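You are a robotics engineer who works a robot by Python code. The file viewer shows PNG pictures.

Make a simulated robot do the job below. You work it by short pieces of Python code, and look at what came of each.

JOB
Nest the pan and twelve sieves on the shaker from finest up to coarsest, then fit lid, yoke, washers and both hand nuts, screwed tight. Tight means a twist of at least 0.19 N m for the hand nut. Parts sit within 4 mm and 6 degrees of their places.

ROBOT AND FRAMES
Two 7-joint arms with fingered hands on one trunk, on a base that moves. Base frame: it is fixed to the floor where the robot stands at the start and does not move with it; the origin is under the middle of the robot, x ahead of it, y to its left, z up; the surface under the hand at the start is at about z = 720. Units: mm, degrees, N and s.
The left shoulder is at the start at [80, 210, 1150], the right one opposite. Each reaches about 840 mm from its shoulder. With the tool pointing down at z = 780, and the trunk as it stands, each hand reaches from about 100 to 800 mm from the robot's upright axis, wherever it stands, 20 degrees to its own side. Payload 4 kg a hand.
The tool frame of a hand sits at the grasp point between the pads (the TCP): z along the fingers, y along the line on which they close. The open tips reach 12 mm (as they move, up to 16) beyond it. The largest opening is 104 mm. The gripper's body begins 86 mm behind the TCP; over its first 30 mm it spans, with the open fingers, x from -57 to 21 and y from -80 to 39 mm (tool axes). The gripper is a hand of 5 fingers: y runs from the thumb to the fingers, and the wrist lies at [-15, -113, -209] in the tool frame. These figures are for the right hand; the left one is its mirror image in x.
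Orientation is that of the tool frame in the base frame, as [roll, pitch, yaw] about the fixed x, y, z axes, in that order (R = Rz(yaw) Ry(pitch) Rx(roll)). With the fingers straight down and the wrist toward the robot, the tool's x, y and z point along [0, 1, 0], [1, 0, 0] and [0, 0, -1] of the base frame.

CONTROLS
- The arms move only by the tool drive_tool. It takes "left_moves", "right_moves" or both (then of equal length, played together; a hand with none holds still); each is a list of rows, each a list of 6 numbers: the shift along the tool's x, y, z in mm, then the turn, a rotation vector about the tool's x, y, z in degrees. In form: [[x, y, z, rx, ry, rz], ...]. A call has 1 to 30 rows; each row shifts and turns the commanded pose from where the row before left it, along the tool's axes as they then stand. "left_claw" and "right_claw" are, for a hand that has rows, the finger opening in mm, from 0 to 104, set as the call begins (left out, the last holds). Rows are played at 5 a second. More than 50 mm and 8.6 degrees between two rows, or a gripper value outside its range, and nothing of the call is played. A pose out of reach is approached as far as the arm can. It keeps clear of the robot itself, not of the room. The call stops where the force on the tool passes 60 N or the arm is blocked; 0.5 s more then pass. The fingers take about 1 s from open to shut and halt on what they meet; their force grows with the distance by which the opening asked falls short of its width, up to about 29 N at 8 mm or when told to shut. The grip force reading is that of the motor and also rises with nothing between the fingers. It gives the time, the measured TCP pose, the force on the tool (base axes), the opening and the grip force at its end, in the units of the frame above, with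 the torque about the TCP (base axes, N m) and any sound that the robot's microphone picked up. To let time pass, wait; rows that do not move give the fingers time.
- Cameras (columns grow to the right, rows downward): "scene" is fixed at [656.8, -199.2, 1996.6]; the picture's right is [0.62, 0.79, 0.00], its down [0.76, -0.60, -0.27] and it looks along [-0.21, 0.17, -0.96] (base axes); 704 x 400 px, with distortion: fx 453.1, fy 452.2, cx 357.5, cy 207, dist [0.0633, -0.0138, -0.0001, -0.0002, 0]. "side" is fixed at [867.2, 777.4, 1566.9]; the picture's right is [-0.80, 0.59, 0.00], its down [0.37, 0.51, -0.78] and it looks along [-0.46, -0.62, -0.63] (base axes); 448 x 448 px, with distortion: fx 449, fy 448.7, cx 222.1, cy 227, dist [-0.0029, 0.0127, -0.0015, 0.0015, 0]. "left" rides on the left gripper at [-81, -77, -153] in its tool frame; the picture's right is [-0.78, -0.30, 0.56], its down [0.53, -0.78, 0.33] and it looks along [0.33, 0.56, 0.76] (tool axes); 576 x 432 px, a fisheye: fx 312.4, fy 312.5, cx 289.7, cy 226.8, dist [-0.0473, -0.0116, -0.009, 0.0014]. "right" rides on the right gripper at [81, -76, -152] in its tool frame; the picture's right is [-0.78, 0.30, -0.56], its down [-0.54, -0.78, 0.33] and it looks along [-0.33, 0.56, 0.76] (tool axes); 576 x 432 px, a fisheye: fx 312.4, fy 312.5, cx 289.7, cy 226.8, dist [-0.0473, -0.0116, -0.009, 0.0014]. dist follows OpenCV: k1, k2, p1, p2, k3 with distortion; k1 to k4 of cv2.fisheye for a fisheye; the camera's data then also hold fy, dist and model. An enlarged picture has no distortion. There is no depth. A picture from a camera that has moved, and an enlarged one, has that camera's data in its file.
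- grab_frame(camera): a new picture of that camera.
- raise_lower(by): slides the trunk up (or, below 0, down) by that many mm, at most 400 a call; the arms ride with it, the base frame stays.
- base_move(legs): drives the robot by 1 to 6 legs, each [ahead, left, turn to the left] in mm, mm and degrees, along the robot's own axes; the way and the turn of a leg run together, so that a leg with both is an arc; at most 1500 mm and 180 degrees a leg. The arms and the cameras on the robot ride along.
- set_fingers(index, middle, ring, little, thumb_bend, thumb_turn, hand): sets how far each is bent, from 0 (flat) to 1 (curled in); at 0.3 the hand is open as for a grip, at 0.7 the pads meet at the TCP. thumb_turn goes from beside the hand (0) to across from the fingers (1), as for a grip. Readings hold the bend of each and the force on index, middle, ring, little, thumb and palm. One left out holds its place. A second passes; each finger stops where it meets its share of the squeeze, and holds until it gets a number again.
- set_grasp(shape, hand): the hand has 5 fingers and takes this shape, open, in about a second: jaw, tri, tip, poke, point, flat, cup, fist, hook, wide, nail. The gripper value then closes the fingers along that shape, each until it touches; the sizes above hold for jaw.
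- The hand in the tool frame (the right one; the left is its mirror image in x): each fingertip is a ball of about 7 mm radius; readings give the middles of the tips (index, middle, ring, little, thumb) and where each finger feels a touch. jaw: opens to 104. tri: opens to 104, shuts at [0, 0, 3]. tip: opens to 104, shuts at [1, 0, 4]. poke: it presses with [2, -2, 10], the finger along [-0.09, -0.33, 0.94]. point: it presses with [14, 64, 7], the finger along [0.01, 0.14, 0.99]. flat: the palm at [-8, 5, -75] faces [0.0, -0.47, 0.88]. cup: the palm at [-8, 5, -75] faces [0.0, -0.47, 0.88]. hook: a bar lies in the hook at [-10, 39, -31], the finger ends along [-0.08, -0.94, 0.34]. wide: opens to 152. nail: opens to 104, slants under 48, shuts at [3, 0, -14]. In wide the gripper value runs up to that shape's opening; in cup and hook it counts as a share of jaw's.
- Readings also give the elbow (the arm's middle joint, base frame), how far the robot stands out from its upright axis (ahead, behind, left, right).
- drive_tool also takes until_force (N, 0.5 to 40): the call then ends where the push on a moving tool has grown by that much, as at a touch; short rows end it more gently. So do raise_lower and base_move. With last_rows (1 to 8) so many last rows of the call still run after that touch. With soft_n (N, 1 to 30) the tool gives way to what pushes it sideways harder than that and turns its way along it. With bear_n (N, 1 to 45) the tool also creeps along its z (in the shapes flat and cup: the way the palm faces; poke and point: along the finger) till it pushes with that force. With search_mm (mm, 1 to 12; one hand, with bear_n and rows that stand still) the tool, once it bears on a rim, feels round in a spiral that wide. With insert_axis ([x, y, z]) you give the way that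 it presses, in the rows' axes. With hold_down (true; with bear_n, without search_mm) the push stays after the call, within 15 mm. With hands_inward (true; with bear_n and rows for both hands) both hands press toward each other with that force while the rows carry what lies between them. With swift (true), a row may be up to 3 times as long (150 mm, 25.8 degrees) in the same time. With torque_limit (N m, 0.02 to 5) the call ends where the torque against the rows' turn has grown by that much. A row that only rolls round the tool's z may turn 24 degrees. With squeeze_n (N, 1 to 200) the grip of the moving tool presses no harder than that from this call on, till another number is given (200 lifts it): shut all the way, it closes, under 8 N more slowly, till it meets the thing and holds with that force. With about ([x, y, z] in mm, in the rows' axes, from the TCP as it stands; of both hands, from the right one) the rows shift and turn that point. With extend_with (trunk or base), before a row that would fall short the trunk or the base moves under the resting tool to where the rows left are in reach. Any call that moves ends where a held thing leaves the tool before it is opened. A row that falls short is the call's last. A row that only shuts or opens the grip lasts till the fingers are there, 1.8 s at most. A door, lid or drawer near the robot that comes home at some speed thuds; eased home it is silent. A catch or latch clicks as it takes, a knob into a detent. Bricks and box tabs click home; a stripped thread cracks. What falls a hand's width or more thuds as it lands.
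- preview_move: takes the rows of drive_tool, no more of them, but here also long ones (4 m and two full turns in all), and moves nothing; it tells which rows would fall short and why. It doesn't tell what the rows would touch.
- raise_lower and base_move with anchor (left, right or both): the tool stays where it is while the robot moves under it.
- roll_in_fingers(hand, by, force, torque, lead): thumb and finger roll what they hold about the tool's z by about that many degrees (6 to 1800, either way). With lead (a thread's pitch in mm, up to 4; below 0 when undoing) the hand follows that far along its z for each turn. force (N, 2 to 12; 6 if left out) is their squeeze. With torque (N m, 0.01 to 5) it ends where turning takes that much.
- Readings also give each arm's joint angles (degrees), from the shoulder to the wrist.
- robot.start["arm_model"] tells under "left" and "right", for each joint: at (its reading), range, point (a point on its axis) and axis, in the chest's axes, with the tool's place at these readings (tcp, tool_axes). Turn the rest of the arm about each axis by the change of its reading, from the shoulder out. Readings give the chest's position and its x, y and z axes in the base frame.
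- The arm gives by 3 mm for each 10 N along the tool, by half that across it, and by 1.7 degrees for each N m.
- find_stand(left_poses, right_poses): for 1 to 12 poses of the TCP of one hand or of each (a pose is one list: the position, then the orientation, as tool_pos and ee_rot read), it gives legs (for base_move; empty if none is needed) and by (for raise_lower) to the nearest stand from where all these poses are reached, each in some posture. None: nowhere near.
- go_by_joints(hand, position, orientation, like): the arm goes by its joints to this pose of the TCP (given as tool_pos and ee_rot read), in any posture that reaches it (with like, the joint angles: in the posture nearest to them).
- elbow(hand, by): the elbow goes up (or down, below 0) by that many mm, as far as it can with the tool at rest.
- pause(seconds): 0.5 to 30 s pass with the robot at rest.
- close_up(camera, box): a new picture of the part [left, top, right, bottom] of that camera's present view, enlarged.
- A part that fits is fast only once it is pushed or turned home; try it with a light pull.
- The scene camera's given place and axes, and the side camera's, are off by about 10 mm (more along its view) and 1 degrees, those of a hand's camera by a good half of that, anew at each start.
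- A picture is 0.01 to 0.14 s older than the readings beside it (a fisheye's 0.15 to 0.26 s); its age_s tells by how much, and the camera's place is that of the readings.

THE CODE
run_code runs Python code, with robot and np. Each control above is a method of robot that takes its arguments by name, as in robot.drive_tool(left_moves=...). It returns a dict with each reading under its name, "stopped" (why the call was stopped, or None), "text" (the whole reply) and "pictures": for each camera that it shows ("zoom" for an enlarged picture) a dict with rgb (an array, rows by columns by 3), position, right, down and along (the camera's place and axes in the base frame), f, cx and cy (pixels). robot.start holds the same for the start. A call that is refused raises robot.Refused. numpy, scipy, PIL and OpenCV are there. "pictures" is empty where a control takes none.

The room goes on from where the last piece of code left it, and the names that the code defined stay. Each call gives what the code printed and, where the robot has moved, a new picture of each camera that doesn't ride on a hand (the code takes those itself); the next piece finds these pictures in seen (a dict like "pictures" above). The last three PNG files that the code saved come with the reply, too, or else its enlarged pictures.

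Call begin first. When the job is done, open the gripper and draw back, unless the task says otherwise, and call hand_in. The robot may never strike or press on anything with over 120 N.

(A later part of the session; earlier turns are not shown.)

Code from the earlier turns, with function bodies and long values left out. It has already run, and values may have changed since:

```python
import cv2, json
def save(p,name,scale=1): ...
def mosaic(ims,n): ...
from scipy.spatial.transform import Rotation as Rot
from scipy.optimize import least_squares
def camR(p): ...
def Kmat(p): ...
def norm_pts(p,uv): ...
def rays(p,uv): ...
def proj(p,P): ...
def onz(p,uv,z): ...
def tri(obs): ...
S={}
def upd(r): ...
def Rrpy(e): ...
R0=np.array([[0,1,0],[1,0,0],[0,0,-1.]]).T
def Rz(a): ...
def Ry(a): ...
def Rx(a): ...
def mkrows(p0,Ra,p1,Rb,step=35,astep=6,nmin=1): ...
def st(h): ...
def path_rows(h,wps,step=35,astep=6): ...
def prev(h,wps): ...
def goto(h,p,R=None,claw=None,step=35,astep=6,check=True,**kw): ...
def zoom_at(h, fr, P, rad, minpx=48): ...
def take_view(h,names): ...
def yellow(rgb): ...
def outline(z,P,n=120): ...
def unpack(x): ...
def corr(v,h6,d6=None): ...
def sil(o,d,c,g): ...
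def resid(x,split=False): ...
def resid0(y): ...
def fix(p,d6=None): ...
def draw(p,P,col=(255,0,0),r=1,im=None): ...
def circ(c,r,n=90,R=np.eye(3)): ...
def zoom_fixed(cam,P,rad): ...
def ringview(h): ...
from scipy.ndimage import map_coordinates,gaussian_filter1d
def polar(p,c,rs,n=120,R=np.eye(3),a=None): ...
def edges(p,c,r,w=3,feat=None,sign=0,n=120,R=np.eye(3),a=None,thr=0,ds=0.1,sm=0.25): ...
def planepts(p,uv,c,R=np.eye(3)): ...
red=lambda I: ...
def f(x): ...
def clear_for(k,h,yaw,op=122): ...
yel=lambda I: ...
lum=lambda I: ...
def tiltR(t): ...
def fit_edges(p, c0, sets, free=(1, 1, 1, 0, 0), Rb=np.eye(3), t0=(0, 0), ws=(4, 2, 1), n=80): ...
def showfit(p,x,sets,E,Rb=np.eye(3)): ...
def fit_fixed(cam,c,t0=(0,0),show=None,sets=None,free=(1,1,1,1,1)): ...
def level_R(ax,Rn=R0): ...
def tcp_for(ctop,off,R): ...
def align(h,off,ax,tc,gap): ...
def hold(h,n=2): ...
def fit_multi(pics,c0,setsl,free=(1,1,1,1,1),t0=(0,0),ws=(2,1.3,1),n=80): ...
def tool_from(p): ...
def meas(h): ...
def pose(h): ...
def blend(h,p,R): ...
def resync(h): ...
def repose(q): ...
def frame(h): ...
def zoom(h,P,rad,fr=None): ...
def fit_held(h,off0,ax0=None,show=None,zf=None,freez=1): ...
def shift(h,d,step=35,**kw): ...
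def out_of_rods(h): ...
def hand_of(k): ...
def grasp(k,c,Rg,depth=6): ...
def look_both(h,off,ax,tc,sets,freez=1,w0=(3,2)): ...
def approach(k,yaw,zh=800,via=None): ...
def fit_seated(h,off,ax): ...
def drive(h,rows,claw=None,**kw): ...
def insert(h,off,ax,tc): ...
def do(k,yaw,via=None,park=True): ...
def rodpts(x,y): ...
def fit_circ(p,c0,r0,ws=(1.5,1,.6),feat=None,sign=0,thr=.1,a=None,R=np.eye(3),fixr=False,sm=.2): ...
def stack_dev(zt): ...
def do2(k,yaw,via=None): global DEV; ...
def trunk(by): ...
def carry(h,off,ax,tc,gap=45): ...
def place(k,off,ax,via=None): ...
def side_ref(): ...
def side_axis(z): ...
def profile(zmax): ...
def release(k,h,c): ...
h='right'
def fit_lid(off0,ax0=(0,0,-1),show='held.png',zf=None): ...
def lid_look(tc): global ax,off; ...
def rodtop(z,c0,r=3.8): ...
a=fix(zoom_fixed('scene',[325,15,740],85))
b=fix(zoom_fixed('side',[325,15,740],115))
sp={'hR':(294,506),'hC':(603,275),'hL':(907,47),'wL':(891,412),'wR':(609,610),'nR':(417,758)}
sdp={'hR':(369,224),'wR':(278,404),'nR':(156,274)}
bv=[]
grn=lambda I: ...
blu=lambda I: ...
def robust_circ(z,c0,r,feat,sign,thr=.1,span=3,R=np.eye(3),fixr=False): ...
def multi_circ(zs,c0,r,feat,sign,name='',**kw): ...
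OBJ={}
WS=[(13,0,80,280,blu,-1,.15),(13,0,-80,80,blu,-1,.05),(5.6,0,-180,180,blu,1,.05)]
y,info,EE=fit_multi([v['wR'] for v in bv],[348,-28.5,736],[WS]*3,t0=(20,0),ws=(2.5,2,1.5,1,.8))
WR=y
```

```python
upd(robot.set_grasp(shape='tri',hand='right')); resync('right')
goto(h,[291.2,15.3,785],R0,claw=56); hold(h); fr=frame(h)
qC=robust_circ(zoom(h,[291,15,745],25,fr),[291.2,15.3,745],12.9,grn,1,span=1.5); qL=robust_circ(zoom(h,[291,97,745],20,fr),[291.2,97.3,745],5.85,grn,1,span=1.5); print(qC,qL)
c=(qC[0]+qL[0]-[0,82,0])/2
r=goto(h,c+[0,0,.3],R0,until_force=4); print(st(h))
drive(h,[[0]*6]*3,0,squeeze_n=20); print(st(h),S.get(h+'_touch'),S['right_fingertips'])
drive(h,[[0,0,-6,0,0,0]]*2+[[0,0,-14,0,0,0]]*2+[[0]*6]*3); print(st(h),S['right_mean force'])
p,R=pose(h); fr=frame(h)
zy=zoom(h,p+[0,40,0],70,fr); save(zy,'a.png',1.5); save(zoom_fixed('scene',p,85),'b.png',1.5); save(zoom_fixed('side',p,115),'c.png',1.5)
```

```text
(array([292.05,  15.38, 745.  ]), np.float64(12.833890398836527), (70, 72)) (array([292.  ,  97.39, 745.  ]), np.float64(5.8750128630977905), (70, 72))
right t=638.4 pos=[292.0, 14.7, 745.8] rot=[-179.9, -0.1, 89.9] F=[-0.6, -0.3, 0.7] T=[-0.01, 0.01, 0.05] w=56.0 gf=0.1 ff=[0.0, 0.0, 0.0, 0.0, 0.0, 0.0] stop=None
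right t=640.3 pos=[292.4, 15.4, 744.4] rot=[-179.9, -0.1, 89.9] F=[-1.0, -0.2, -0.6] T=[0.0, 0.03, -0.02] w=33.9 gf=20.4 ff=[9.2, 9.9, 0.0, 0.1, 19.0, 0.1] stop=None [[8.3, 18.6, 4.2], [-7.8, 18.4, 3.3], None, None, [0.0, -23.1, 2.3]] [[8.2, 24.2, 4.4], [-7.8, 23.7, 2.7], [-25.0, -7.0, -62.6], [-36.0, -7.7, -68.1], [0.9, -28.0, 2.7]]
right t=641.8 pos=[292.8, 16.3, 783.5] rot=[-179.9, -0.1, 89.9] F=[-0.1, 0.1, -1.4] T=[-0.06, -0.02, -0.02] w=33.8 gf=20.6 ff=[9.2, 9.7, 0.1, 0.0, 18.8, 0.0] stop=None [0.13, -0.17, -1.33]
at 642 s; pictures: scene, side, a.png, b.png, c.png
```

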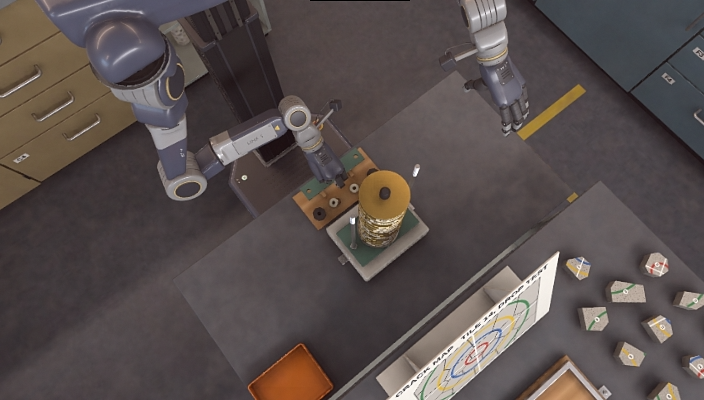

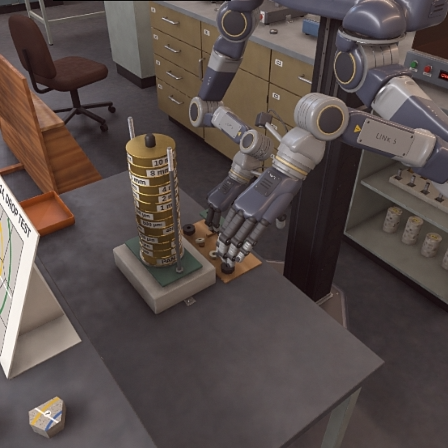

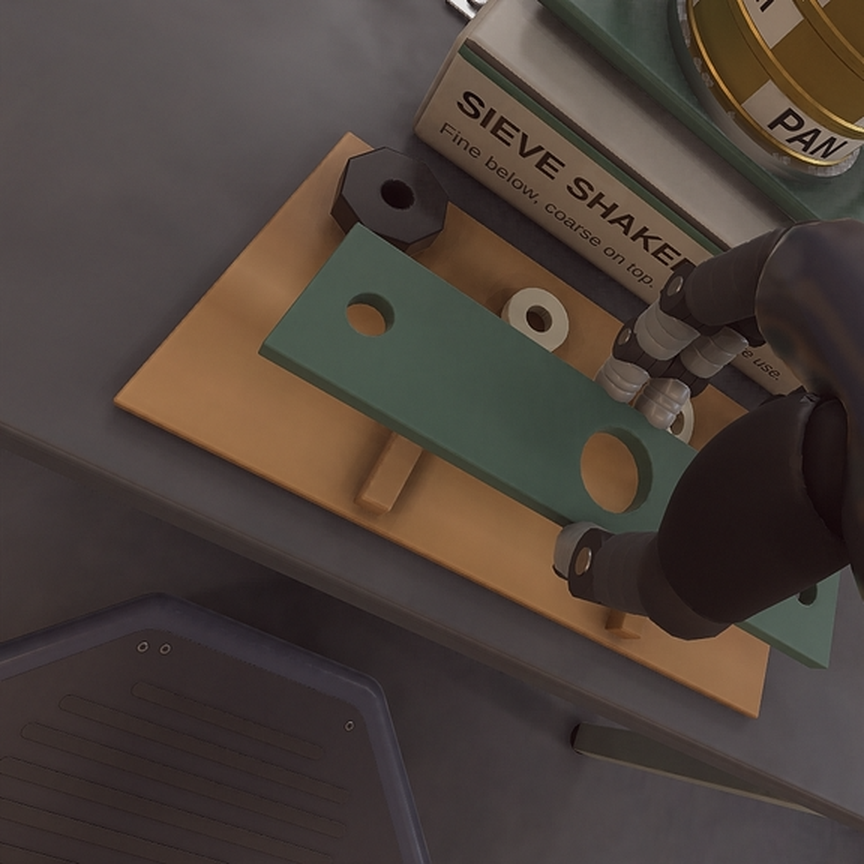

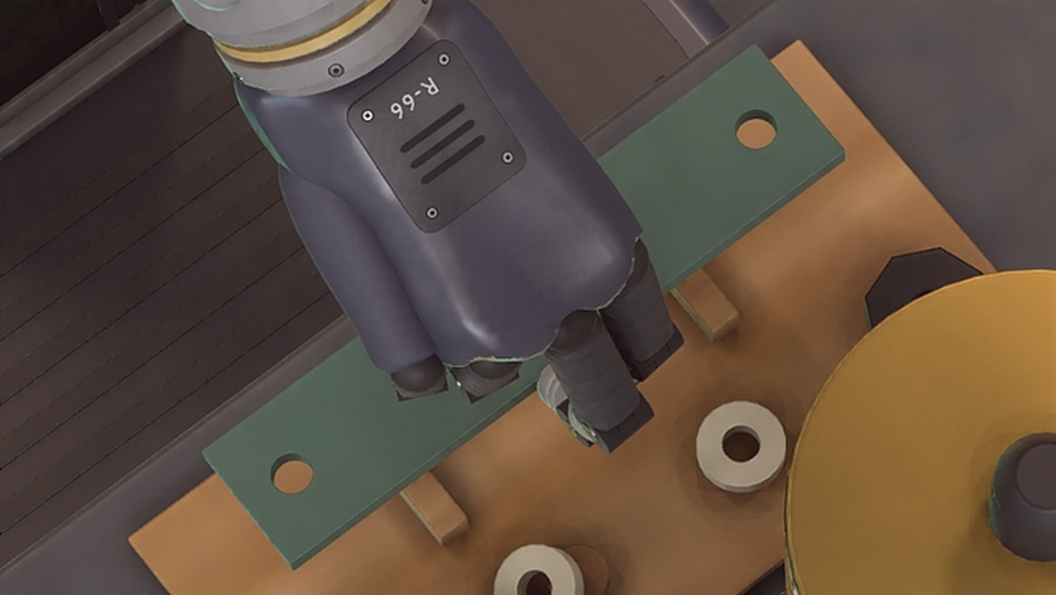

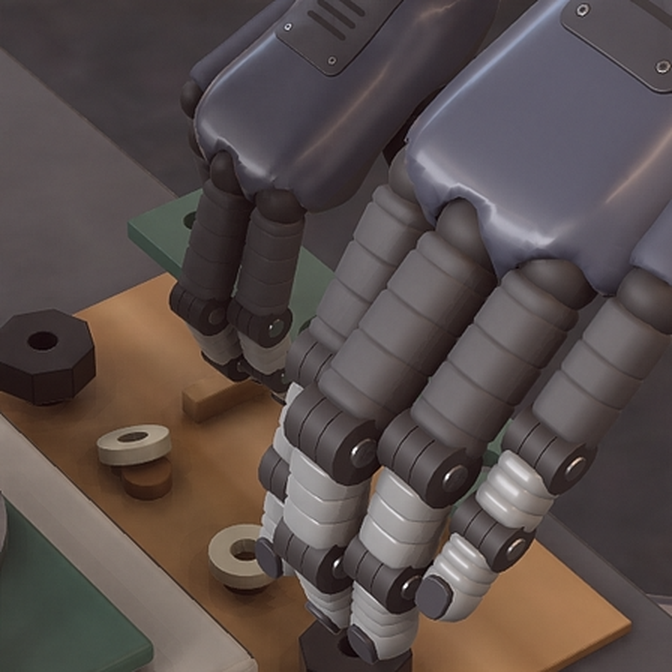

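```python
def yoke_model(L,W):
    P=[];N=[];G=[]
    for s in(-1,1):
        for y_ in np.linspace(-L/2+3,L/2-3,60): P.append([s*W/2,y_,0]);N.append([s,0,0]);G.append(0 if s<0 else 1)
        for x_ in np.linspace(-W/2+2,W/2-2,20): P.append([x_,s*L/2,0]);N.append([0,s,0]);G.append(2 if s<0 else 3)
    for gi,(y_,r) in enumerate(((-82,5.87),(0,12.87),(82,5.87))):
        for a_ in np.linspace(0,2*np.pi,40,endpoint=False): P.append([r*np.cos(a_),y_+r*np.sin(a_),0]);N.append([-np.cos(a_),-np.sin(a_),0]);G.append(4+gi)
    return np.array(P),np.array(N,float),np.array(G)
gn=lambda I:np.log(I[...,1]+15)+1.5*(np.log(I[...,1]+15)-np.log(I[...,0]+15))
def fit_yoke(zs,c,Ry_,L,W,ws=(3,2,1,.7),freeLW=False,free=(1,1,1,1,1,1)):
    c=np.array(c,float); Ry_=Ry_.copy(); fi=np.array(list(free)+[freeLW]*2,bool)
    for w in ws:
        P,N,G=yoke_model(L,W); ob=[]; ts=np.arange(-w,w+1e-6,.05)
        for z in zs:
            Q=c+(P[:,None,:]+ts[None,:,None]*N[:,None,:])@Ry_.T; uv=proj(z,Q.reshape(-1,3)); im=z['rgb'].astype(np.float32)
            I=np.stack([map_coordinates(im[...,i],[uv[:,1],uv[:,0]],order=1,cval=np.nan) for i in range(3)],-1).reshape(len(P),len(ts),3)
            D=-gaussian_filter1d(gn(I),3,axis=1,order=1,mode='nearest')/.05; D=np.nan_to_num(D,nan=-1); j=D.argmax(1); i=np.arange(len(P))
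            green=(I[:,0,1]>I[:,0,0]*1.08)
            ok=(j>1)&(j<len(ts)-2)&(D[i,j]>.15)&green; ob.append((z,ok,uv.reshape(len(P),len(ts),2)[i,j][ok]))
        ob=[(z,ok,uv,rays(z,uv)) for z,ok,uv in ob if ok.sum()]
        def f(y,split=False):
            x=np.zeros(8); x[fi]=y; Rr=Rot.from_rotvec(x[3:6],degrees=True).as_matrix()@Ry_; cc=c+x[:3]; P2,N2,_=yoke_model(L+x[6],W+x[7]) if freeLW else (P,N,G); rs=[]
            for z,ok,uv,d in ob:
                t=((cc-z['position'])@Rr[:,2])/(d@Rr[:,2]); X=(z['position']+d*t[:,None]-cc)@Rr; rs.append(((X-P2[ok])*N2[ok]).sum(1))
            return rs if split else np.concatenate(rs)
        s=least_squares(f,np.zeros(fi.sum()),loss='soft_l1',f_scale=.2); s=least_squares(f,s.x,loss='cauchy',f_scale=.12); rs=f(s.x,True)
        x=np.zeros(8); x[fi]=s.x; Ry_=Rot.from_rotvec(x[3:6],degrees=True).as_matrix()@Ry_; c=c+x[:3]; L+=x[6]; W+=x[7]
    Gs=np.concatenate([G[o[1]] for o in ob]); r=np.concatenate(rs)
    info=[(int((np.abs(r[Gs==g_])<.2).sum()),int((Gs==g_).sum())) for g_ in range(7)]
    return c,Ry_,L,W,info
def show_yoke(z,c,Ry_): return draw(z,c+yoke_model(YL,YW)[0]@Ry_.T,r=.7)
for v in bv[:2]:
    q=fit_yoke([v['hR'],v['hC'],v['hL']],[291.2,15.3,745],np.eye(3),196,40,freeLW=True,free=(1,1,1,0,0,1)); print(q[0],Rot.from_matrix(q[1]).as_rotvec(degrees=True),q[2:])
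YL,YW=q[2],q[3]
def yoke_in_hand(yo,yR,show=None,ws=(3,2,1,.7)):
    fr=frame(h); p,R=pose(h); c=p+R@yo; Ry_=R@yR
    zs=[zoom(h,c+Ry_@[0,y_,0],32,fr) for y_ in(75,15,-75)]
    c,Ry_,_,_,info=fit_yoke(zs,c,Ry_,YL,YW,ws=ws)
    if show: save(np.hstack([show_yoke(z,c,Ry_) for z in zs]),show)
    print('yoke',(c-p)@R,'world',c,Rot.from_matrix(Ry_).as_rotvec(degrees=True),info)
    return (c-p)@R,R.T@Ry_
yo,yR=yoke_in_hand(np.zeros(3),R0.T,'a.png',ws=(4,3,2,1,.7))
```

```text
[291.26  15.24 745.79] [0.   0.   0.06] (np.float64(195.65979767489722), np.float64(41.71777177918024), [(77, 77), (82, 83), (20, 20), (20, 20), (36, 40), (41, 53), (38, 40)])
[290.96  15.31 745.35] [0.   0.   0.03] (np.float64(195.71911234333245), np.float64(41.72675575743115), [(73, 73), (70, 70), (10, 10), (20, 20), (34, 35), (31, 40), (37, 40)])
yoke [-0.73 -0.12 -0.55] world [292.21  15.18 785.09] [ 0.88 -0.13 -0.38] [(38, 52), (33, 39), (16, 16), (20, 20), (16, 18), (34, 40), (39, 40)]
at 642 s; pictures: a.png
```

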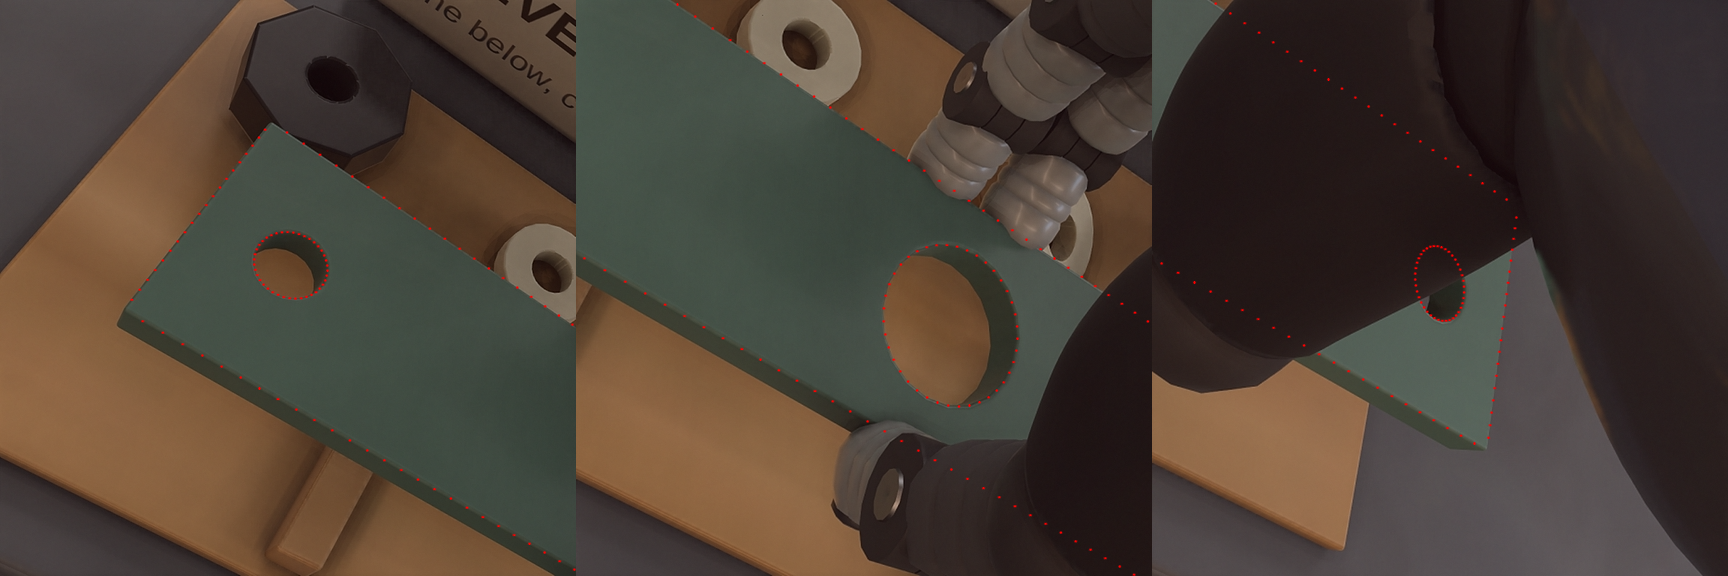

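```python
YT=np.array([491.8,15.2,1136.])
def yoke_to(c,Rw=np.eye(3),**kw):
    R=Rw@yR.T; return goto(h,np.array(c)-R@yo,R,**kw)
p,R=pose(h); goto(h,[p[0],p[1],830],R0); goto(h,[360,-250,880],R0); goto(h,[470,-300,1215],R0); 
yoke_to(YT+[0,0,85]); hold(h); print(st(h),S['right_joint angles'])
yo,yR=yoke_in_hand(yo,yR,'a.png',ws=(2,1,.7))
z=zoom(h,[491.8,97.2,1136],22); q=rodtop(z,[491.8,97.2,1136],4); print('rod L',q); save(draw(z,circ(q[0],q[1],24)),'b.png')
```

```text
right t=651.9 pos=[492.9, 14.8, 1218.2] rot=[-179.9, 1.0, 90.0] F=[0.1, 0.5, -1.0] T=[0.06, -0.01, 0.04] w=32.4 gf=19.5 ff=[9.5, 9.1, 0.0, 0.1, 18.7, 0.1] stop=None [10.7, 108.9, -70.5, 86.7, 71.2, -101.8, 71.6]
yoke [-0.04  0.19 -0.18] world [ 492.96   15.26 1219.05] [-1.2   0.93 -0.16] [(51, 52), (42, 43), (6, 14), (20, 20), (13, 18), (22, 40), (22, 40)]
rod L (array([ 492.25,   96.32, 1136.  ]), np.float64(4.0284333466735225), (55, 65))
at 652 s; pictures: scene, side, a.png, b.png
```

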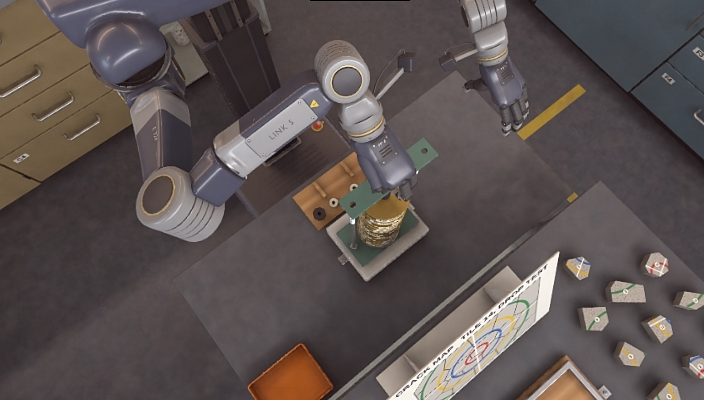

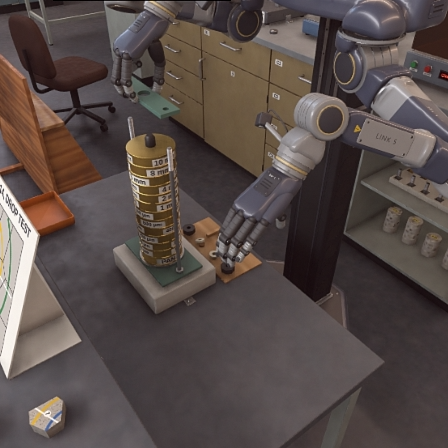

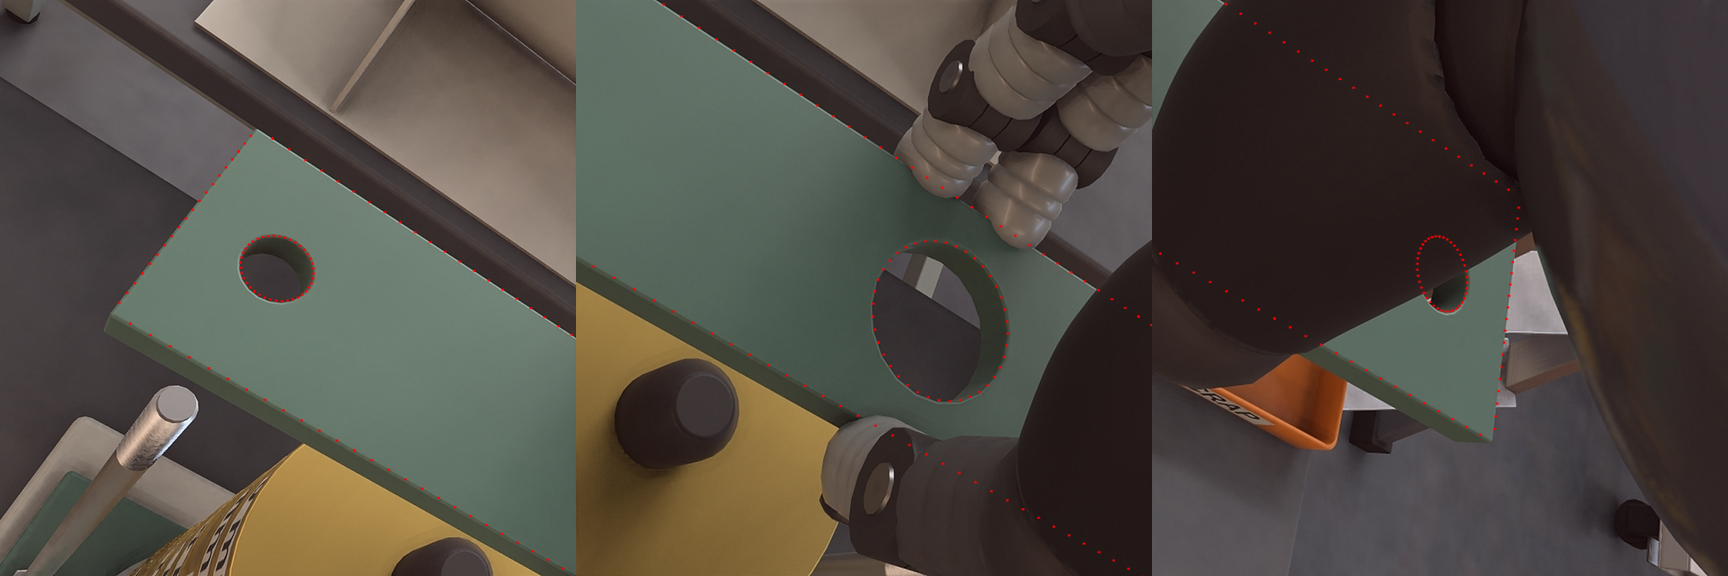

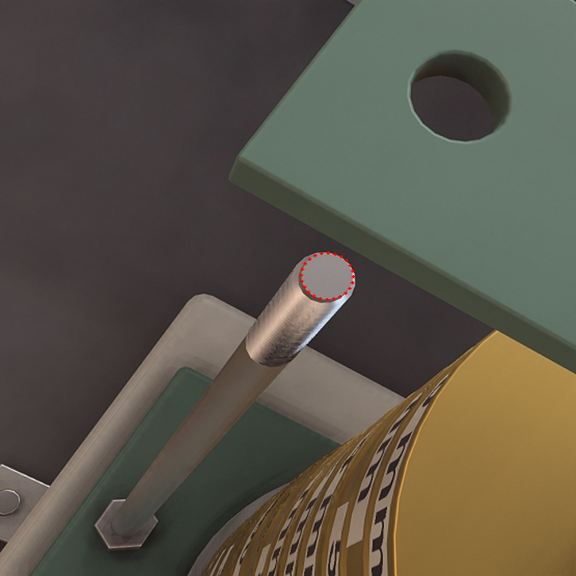

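```python
YT=np.array([492.0,14.7,1136.])
yoke_to(YT+[0,0,30],step=25); hold(h); yo,yR=yoke_in_hand(yo,yR,ws=(2,1,.7))
yoke_to(YT+[0,0,12],step=8,until_force=3); hold(h); print(st(h)); yo,yR=yoke_in_hand(yo,yR,ws=(1.5,1,.7))
z=zoom(h,[492,96.7,1142],18); im=draw(z,circ([492,96.7,1136],4,24))
zs=[fix(zoom_fixed('scene',[498.5,y_,1140],25)) for y_ in(-66,97)]
zd=[fix(zoom_fixed('side',[492,y_,1140],40)) for y_ in(-67,97)]
save(im,'a.png'); save(np.hstack([q['rgb'] for q in zs]),'b.png'); save(np.hstack([q['rgb'] for q in zd]),'c.png',1.5)
```

```text
yoke [-0.16  0.13 -0.34] world [ 491.4    15.27 1166.54] [0.   0.19 0.1 ] [(50, 53), (41, 43), (10, 13), (20, 20), (12, 16), (21, 39), (25, 40)]
right t=654.9 pos=[491.4, 15.4, 1147.7] rot=[179.2, -0.2, 90.0] F=[-0.1, 0.4, -0.9] T=[0.0, -0.03, 0.01] w=32.4 gf=20.4 ff=[9.4, 9.4, 0.0, 0.0, 18.7, 0.0] stop=None
yoke [-0.12  0.24 -0.14] world [ 491.95   15.22 1147.96] [-0.13 -0.03 -0.01] [(50, 52), (38, 41), (8, 11), (20, 20), (12, 16), (23, 40), (27, 40)]
at 655 s; pictures: scene, side, a.png, b.png, c.png
```

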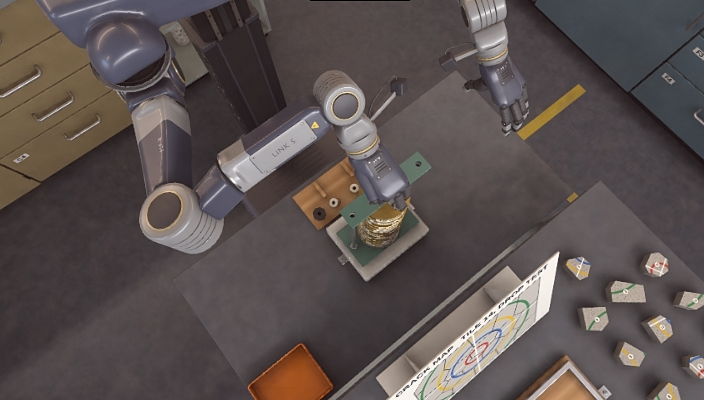

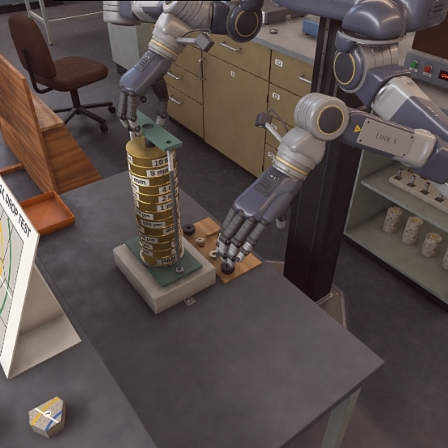

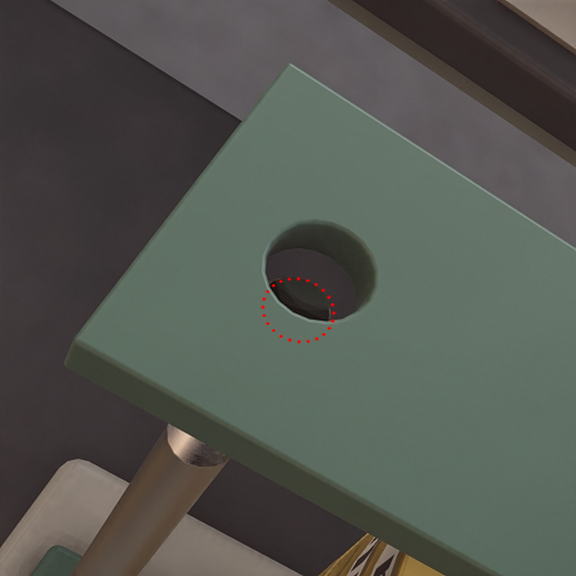

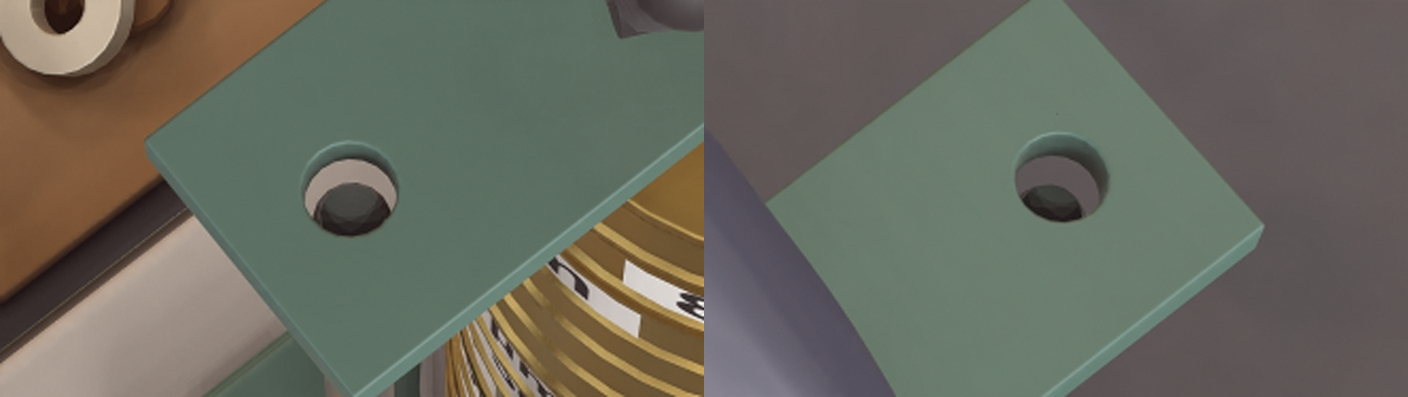

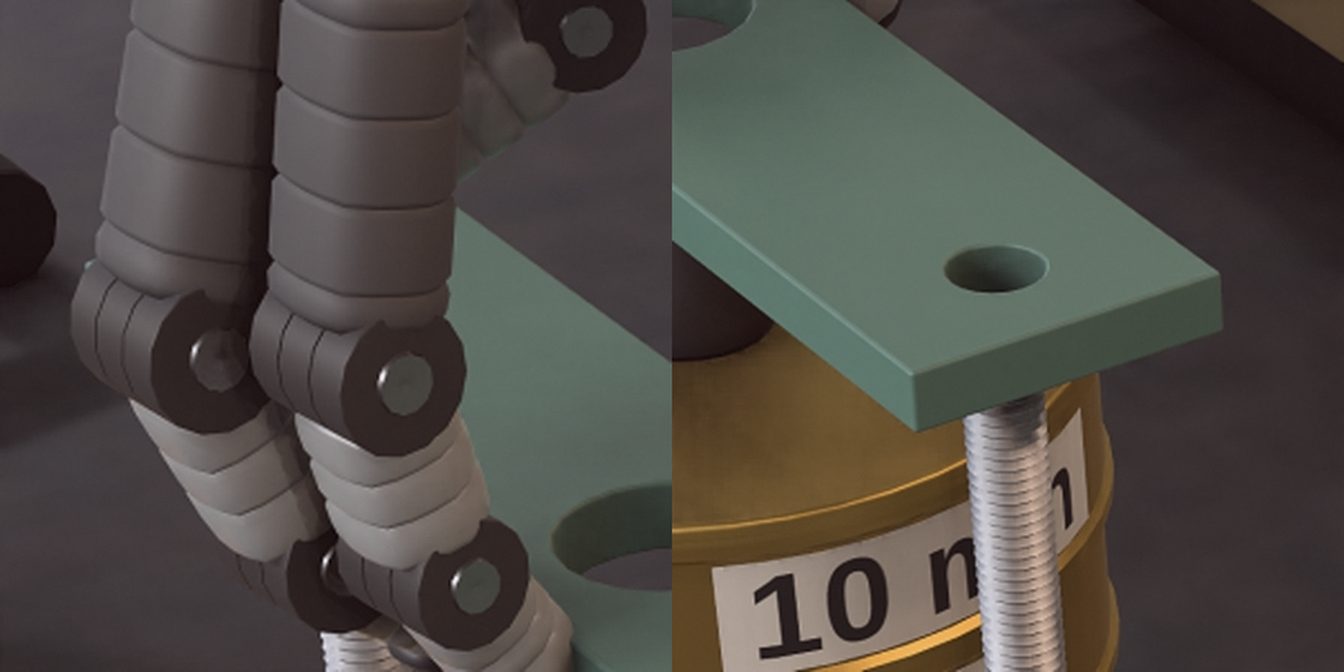

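```python
shift(h,[0,-.4,0])
r=shift(h,[0,0,-38],step=1.5,until_force=4); hold(h); print(st(h),S['right_mean force'])
yo,yR=yoke_in_hand(yo,yR,'a.png',ws=(2,1,.7))
save(zoom_fixed('side',[492,15,1112],100),'b.png',2)
```

```text
STOPPED stopped in row 24 (right hand): the force on the tool changed by as much as was asked; the commanded pose now lies on the row's line, as far along as the tool got
right t=661.0 pos=[492.7, 15.2, 1116.6] rot=[179.2, -0.3, 90.0] F=[0.7, -0.9, -0.5] T=[-0.01, 0.03, -0.01] w=32.4 gf=20.2 ff=[9.3, 9.3, 0.0, 0.0, 19.4, 0.0] stop=None [-0.17, -0.28, -0.62]
yoke [-0.21  0.21 -0.18] world [ 492.27   14.92 1116.62] [ 0.06 -0.09  0.35] [(43, 53), (24, 33), (10, 10), (20, 20), (0, 0), (11, 16), (9, 27)]
at 661 s; pictures: scene, side, a.png, b.png
```

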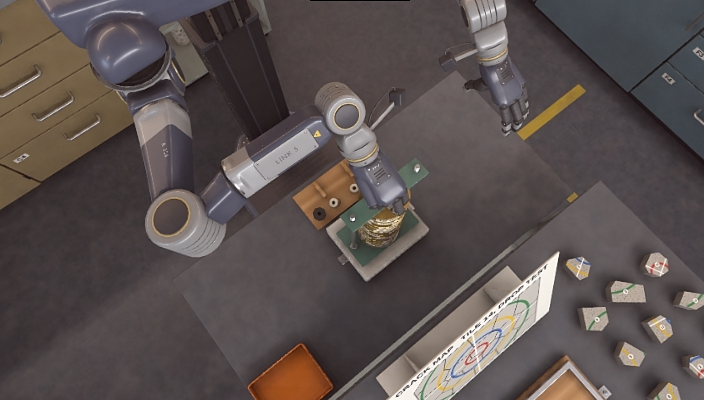

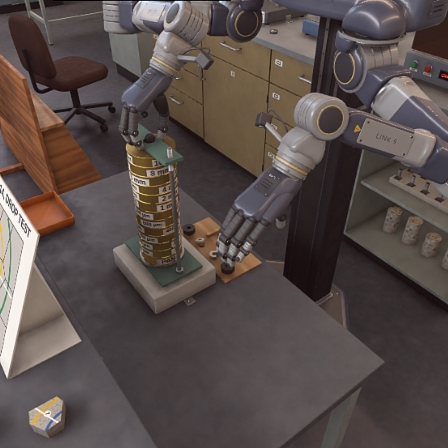

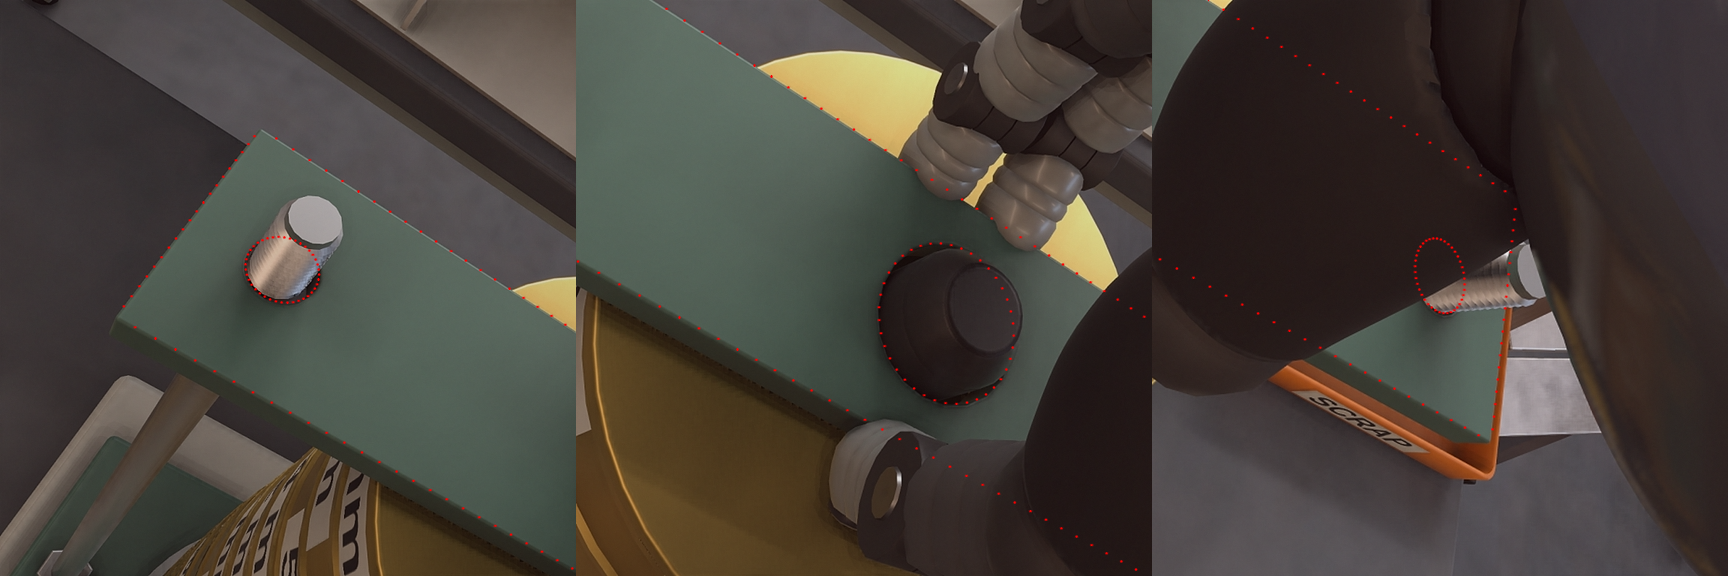

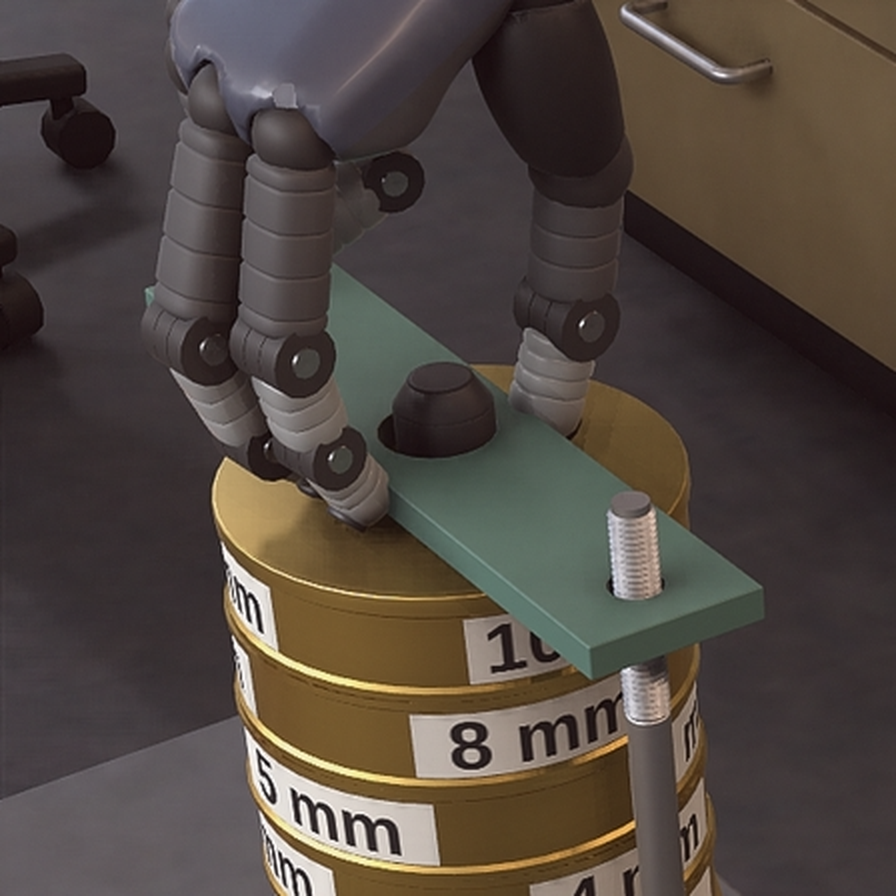

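```python
shift(h,[0,0,.8]); drive(h,[[0]*6]*4,0,squeeze_n=2); drive(h,[[0]*6]*4,54); print(st(h))
shift(h,[0,0,60],step=15); hold(h); fr=frame(h)
zs=[zoom(h,[492,y_,1114],34,fr) for y_ in(90,25)]
c,Ry_,_,_,info=fit_yoke(zs,[492,15,1114],np.eye(3),YL,YW,ws=(3,2,1,.7)); print(c,Rot.from_matrix(Ry_).as_rotvec(degrees=True),info)
save(np.hstack([show_yoke(z,c,Ry_) for z in zs]),'a.png')
save(zoom_fixed('side',[492,15,1112],100),'b.png',2)
```

```text
right t=665.2 pos=[491.6, 14.2, 1117.4] rot=[179.2, -0.3, 90.0] F=[-0.6, -0.5, 0.6] T=[0.01, 0.03, 0.01] w=53.9 gf=0.1 ff=[0.1, 0.1, 0.0, 0.1, 0.0, 0.1] stop=None
[ 491.84   14.57 1113.62] [0.22 0.23 0.03] [(33, 50), (52, 52), (0, 0), (20, 20), (0, 0), (27, 30), (19, 28)]
at 667 s; pictures: scene, side, a.png, b.png
```

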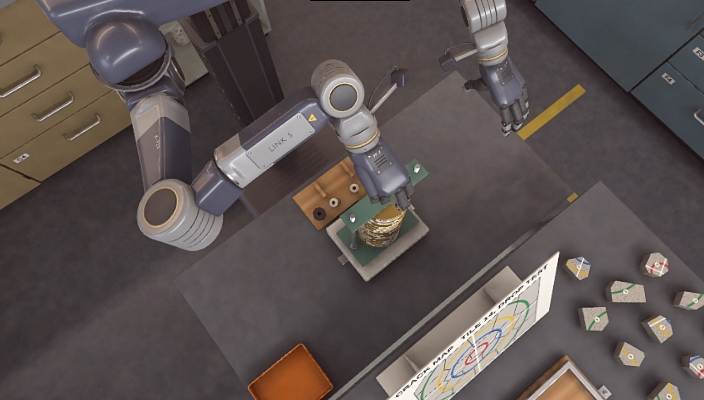

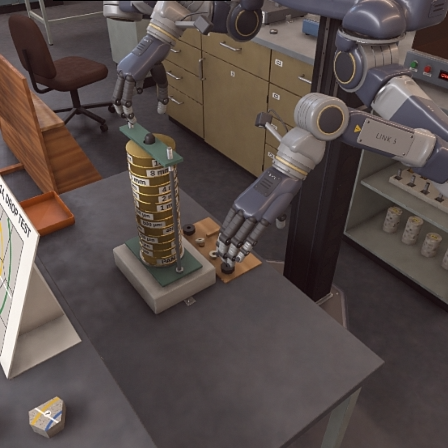

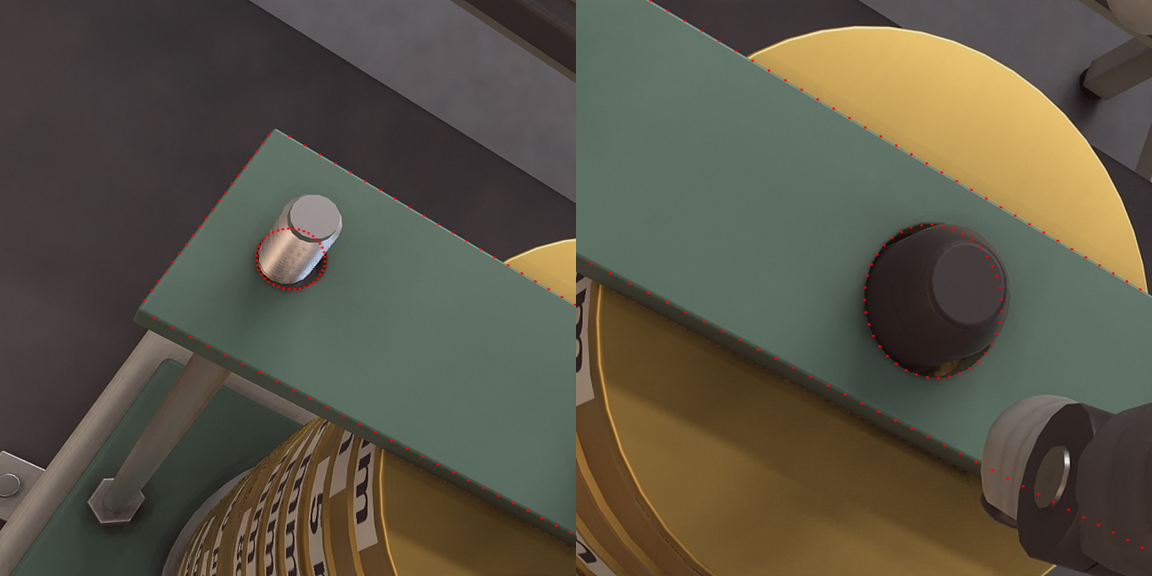

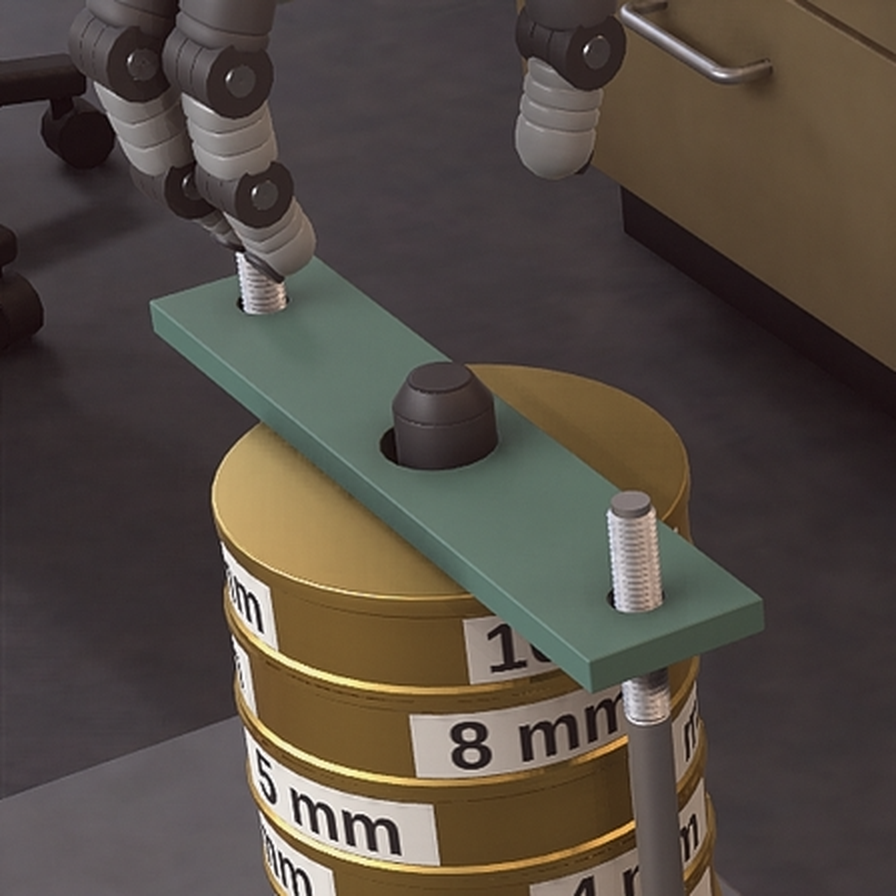

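```python
f0=bv[0]['fr']; f1=bv[1]['fr']
print('bottom corner',onz(f0,(226,216),721)); print('top left front',tri([(f0,(72,76)),(f1,(712-576,122))]), 'bottom left front',tri([(f0,(71,109)),(f1,(703-576,153))]))
print('board corners',onz(f0,[(232,237),(181,354)],725))
goto(h,[492,-100,1200],R0)
goto(h,[480,-250,1150],Rz(-20)@R0)
upd(robot.set_grasp(shape='tip',hand='right')); drive(h,[[0]*6]*4,36); print(S['right_fingertips'])
p,R=pose(h); zs=fix(zoom_fixed('side',p+[0,0,50],110)); 
tips=p+np.array(S['right_fingertips'])@R.T
grid=np.array([p+R@[0,y_,z_] for y_ in range(-60,61,10) for z_ in range(-100,11,10)])
im=draw(zs,grid,(255,255,0),.6); im=draw(zs,tips[[0,4]],(255,0,0),2,im); im=draw(zs,[p+R@[0,50,z_] for z_ in range(-100,11,10)],(0,255,255),1,im)
save(im,'a.png',2)
```

```text
bottom corner [407.75 -92.3  721.  ]
top left front (array([395.31, 118.29, 783.21]), array([0.73, 0.73])) bottom left front (array([399.93, 120.73, 727.3 ]), array([1.48, 1.48]))
board corners [[ 388.59 -107.11  725.  ]
 [ 261.6  -109.45  725.  ]]
[[-0.8, 24.5, 3.8], [-9.7, -4.1, -47.5], [-25.2, -6.6, -55.6], [-36.3, -7.7, -62.0], [-0.3, -25.7, 3.2]]
at 673 s; pictures: scene, side, a.png
```

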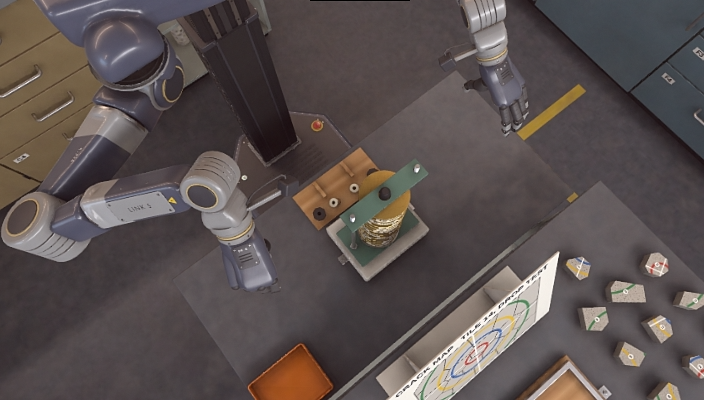

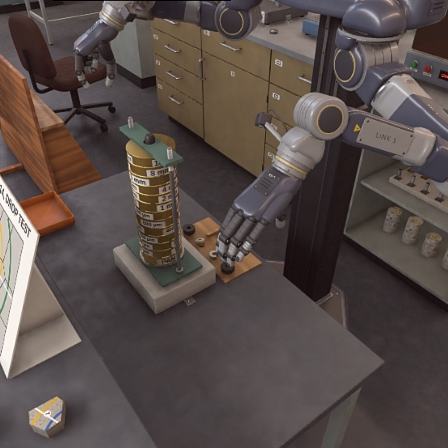

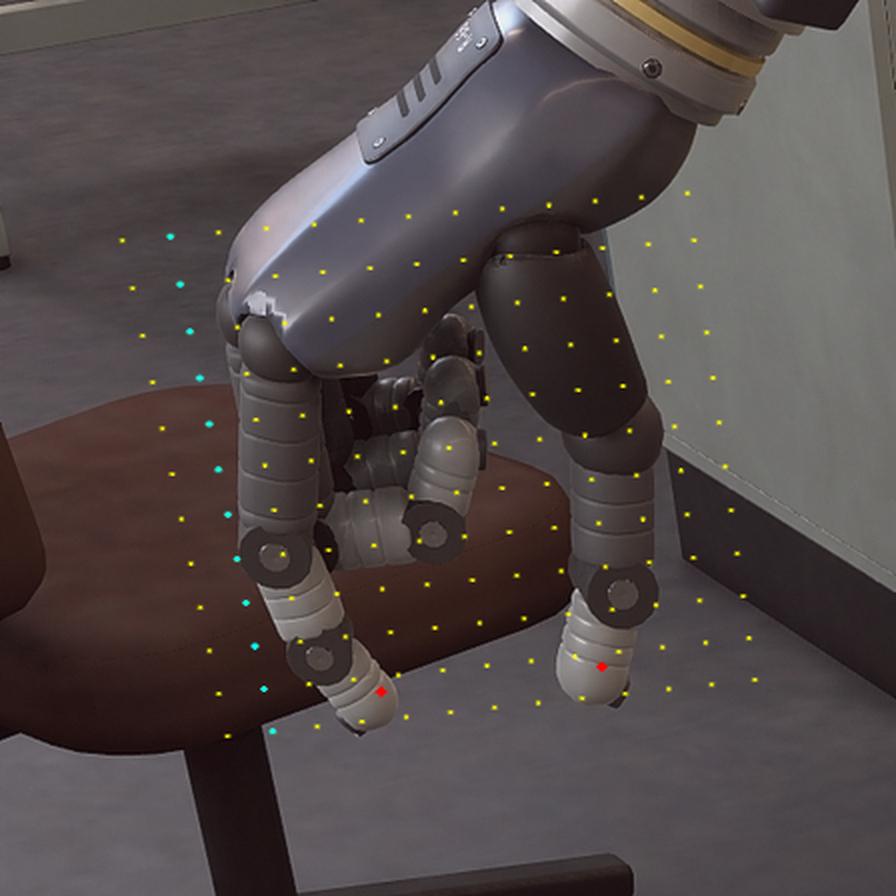

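```python
def fit_washer(hh,c0,t0,ws=(2,1.5,1,.7),show=None,free=(1,1,1,1,1),z=None):
    z=z or zoom(hh,c0,22); y,info,EE=fit_multi([z],c0,[WS],t0=t0,ws=ws,free=free)
    if show: save(showfit(z,y,WS,EE[0]),show,1.3)
    return y,info
n=tiltR(WR[3:])[:,2]; mid=WR[:3]-3*n
Rw=tiltR(WR[3:]*.4)@Rz(-18)@R0
tcp=mid+[0,0,.7]-Rw@[-.5,-.5,3.5]
print(tcp,prev(h,[([380,-250,900],R0),([335,-60,830],Rw),(tcp+[0,0,30],Rw),(tcp,Rw)]).split('\n')[0])
goto(h,[380,-250,900],R0); goto(h,tcp+[-12,-10,80],Rw,claw=34); r=goto(h,tcp+[0,0,28],Rw,until_force=3); hold(h); print(st(h))
y,info=fit_washer(h,WR[:3],WR[3:],show='a.png'); print(y,info)
save(frame(h),'b.png',1.5); save(zoom_fixed('side',tcp+[20,0,40],90),'c.png',1.7)
```

```text
[349.2  -26.78 738.17] every row is in reach
right t=680.4 pos=[351.7, -27.3, 765.3] rot=[-179.5, -9.9, 71.8] F=[-0.6, 0.0, -0.6] T=[-0.02, 0.04, 0.02] w=33.6 gf=0.0 ff=[0.0, 0.1, 0.0, 0.0, 0.1, 0.1] stop=None
[350.1  -29.55 735.17  23.91  -6.21] [(65, 66, 0.0), (36, 59, 0.01), (160, 160, -0.0)]
at 680 s; pictures: scene, side, a.png, b.png, c.png
```

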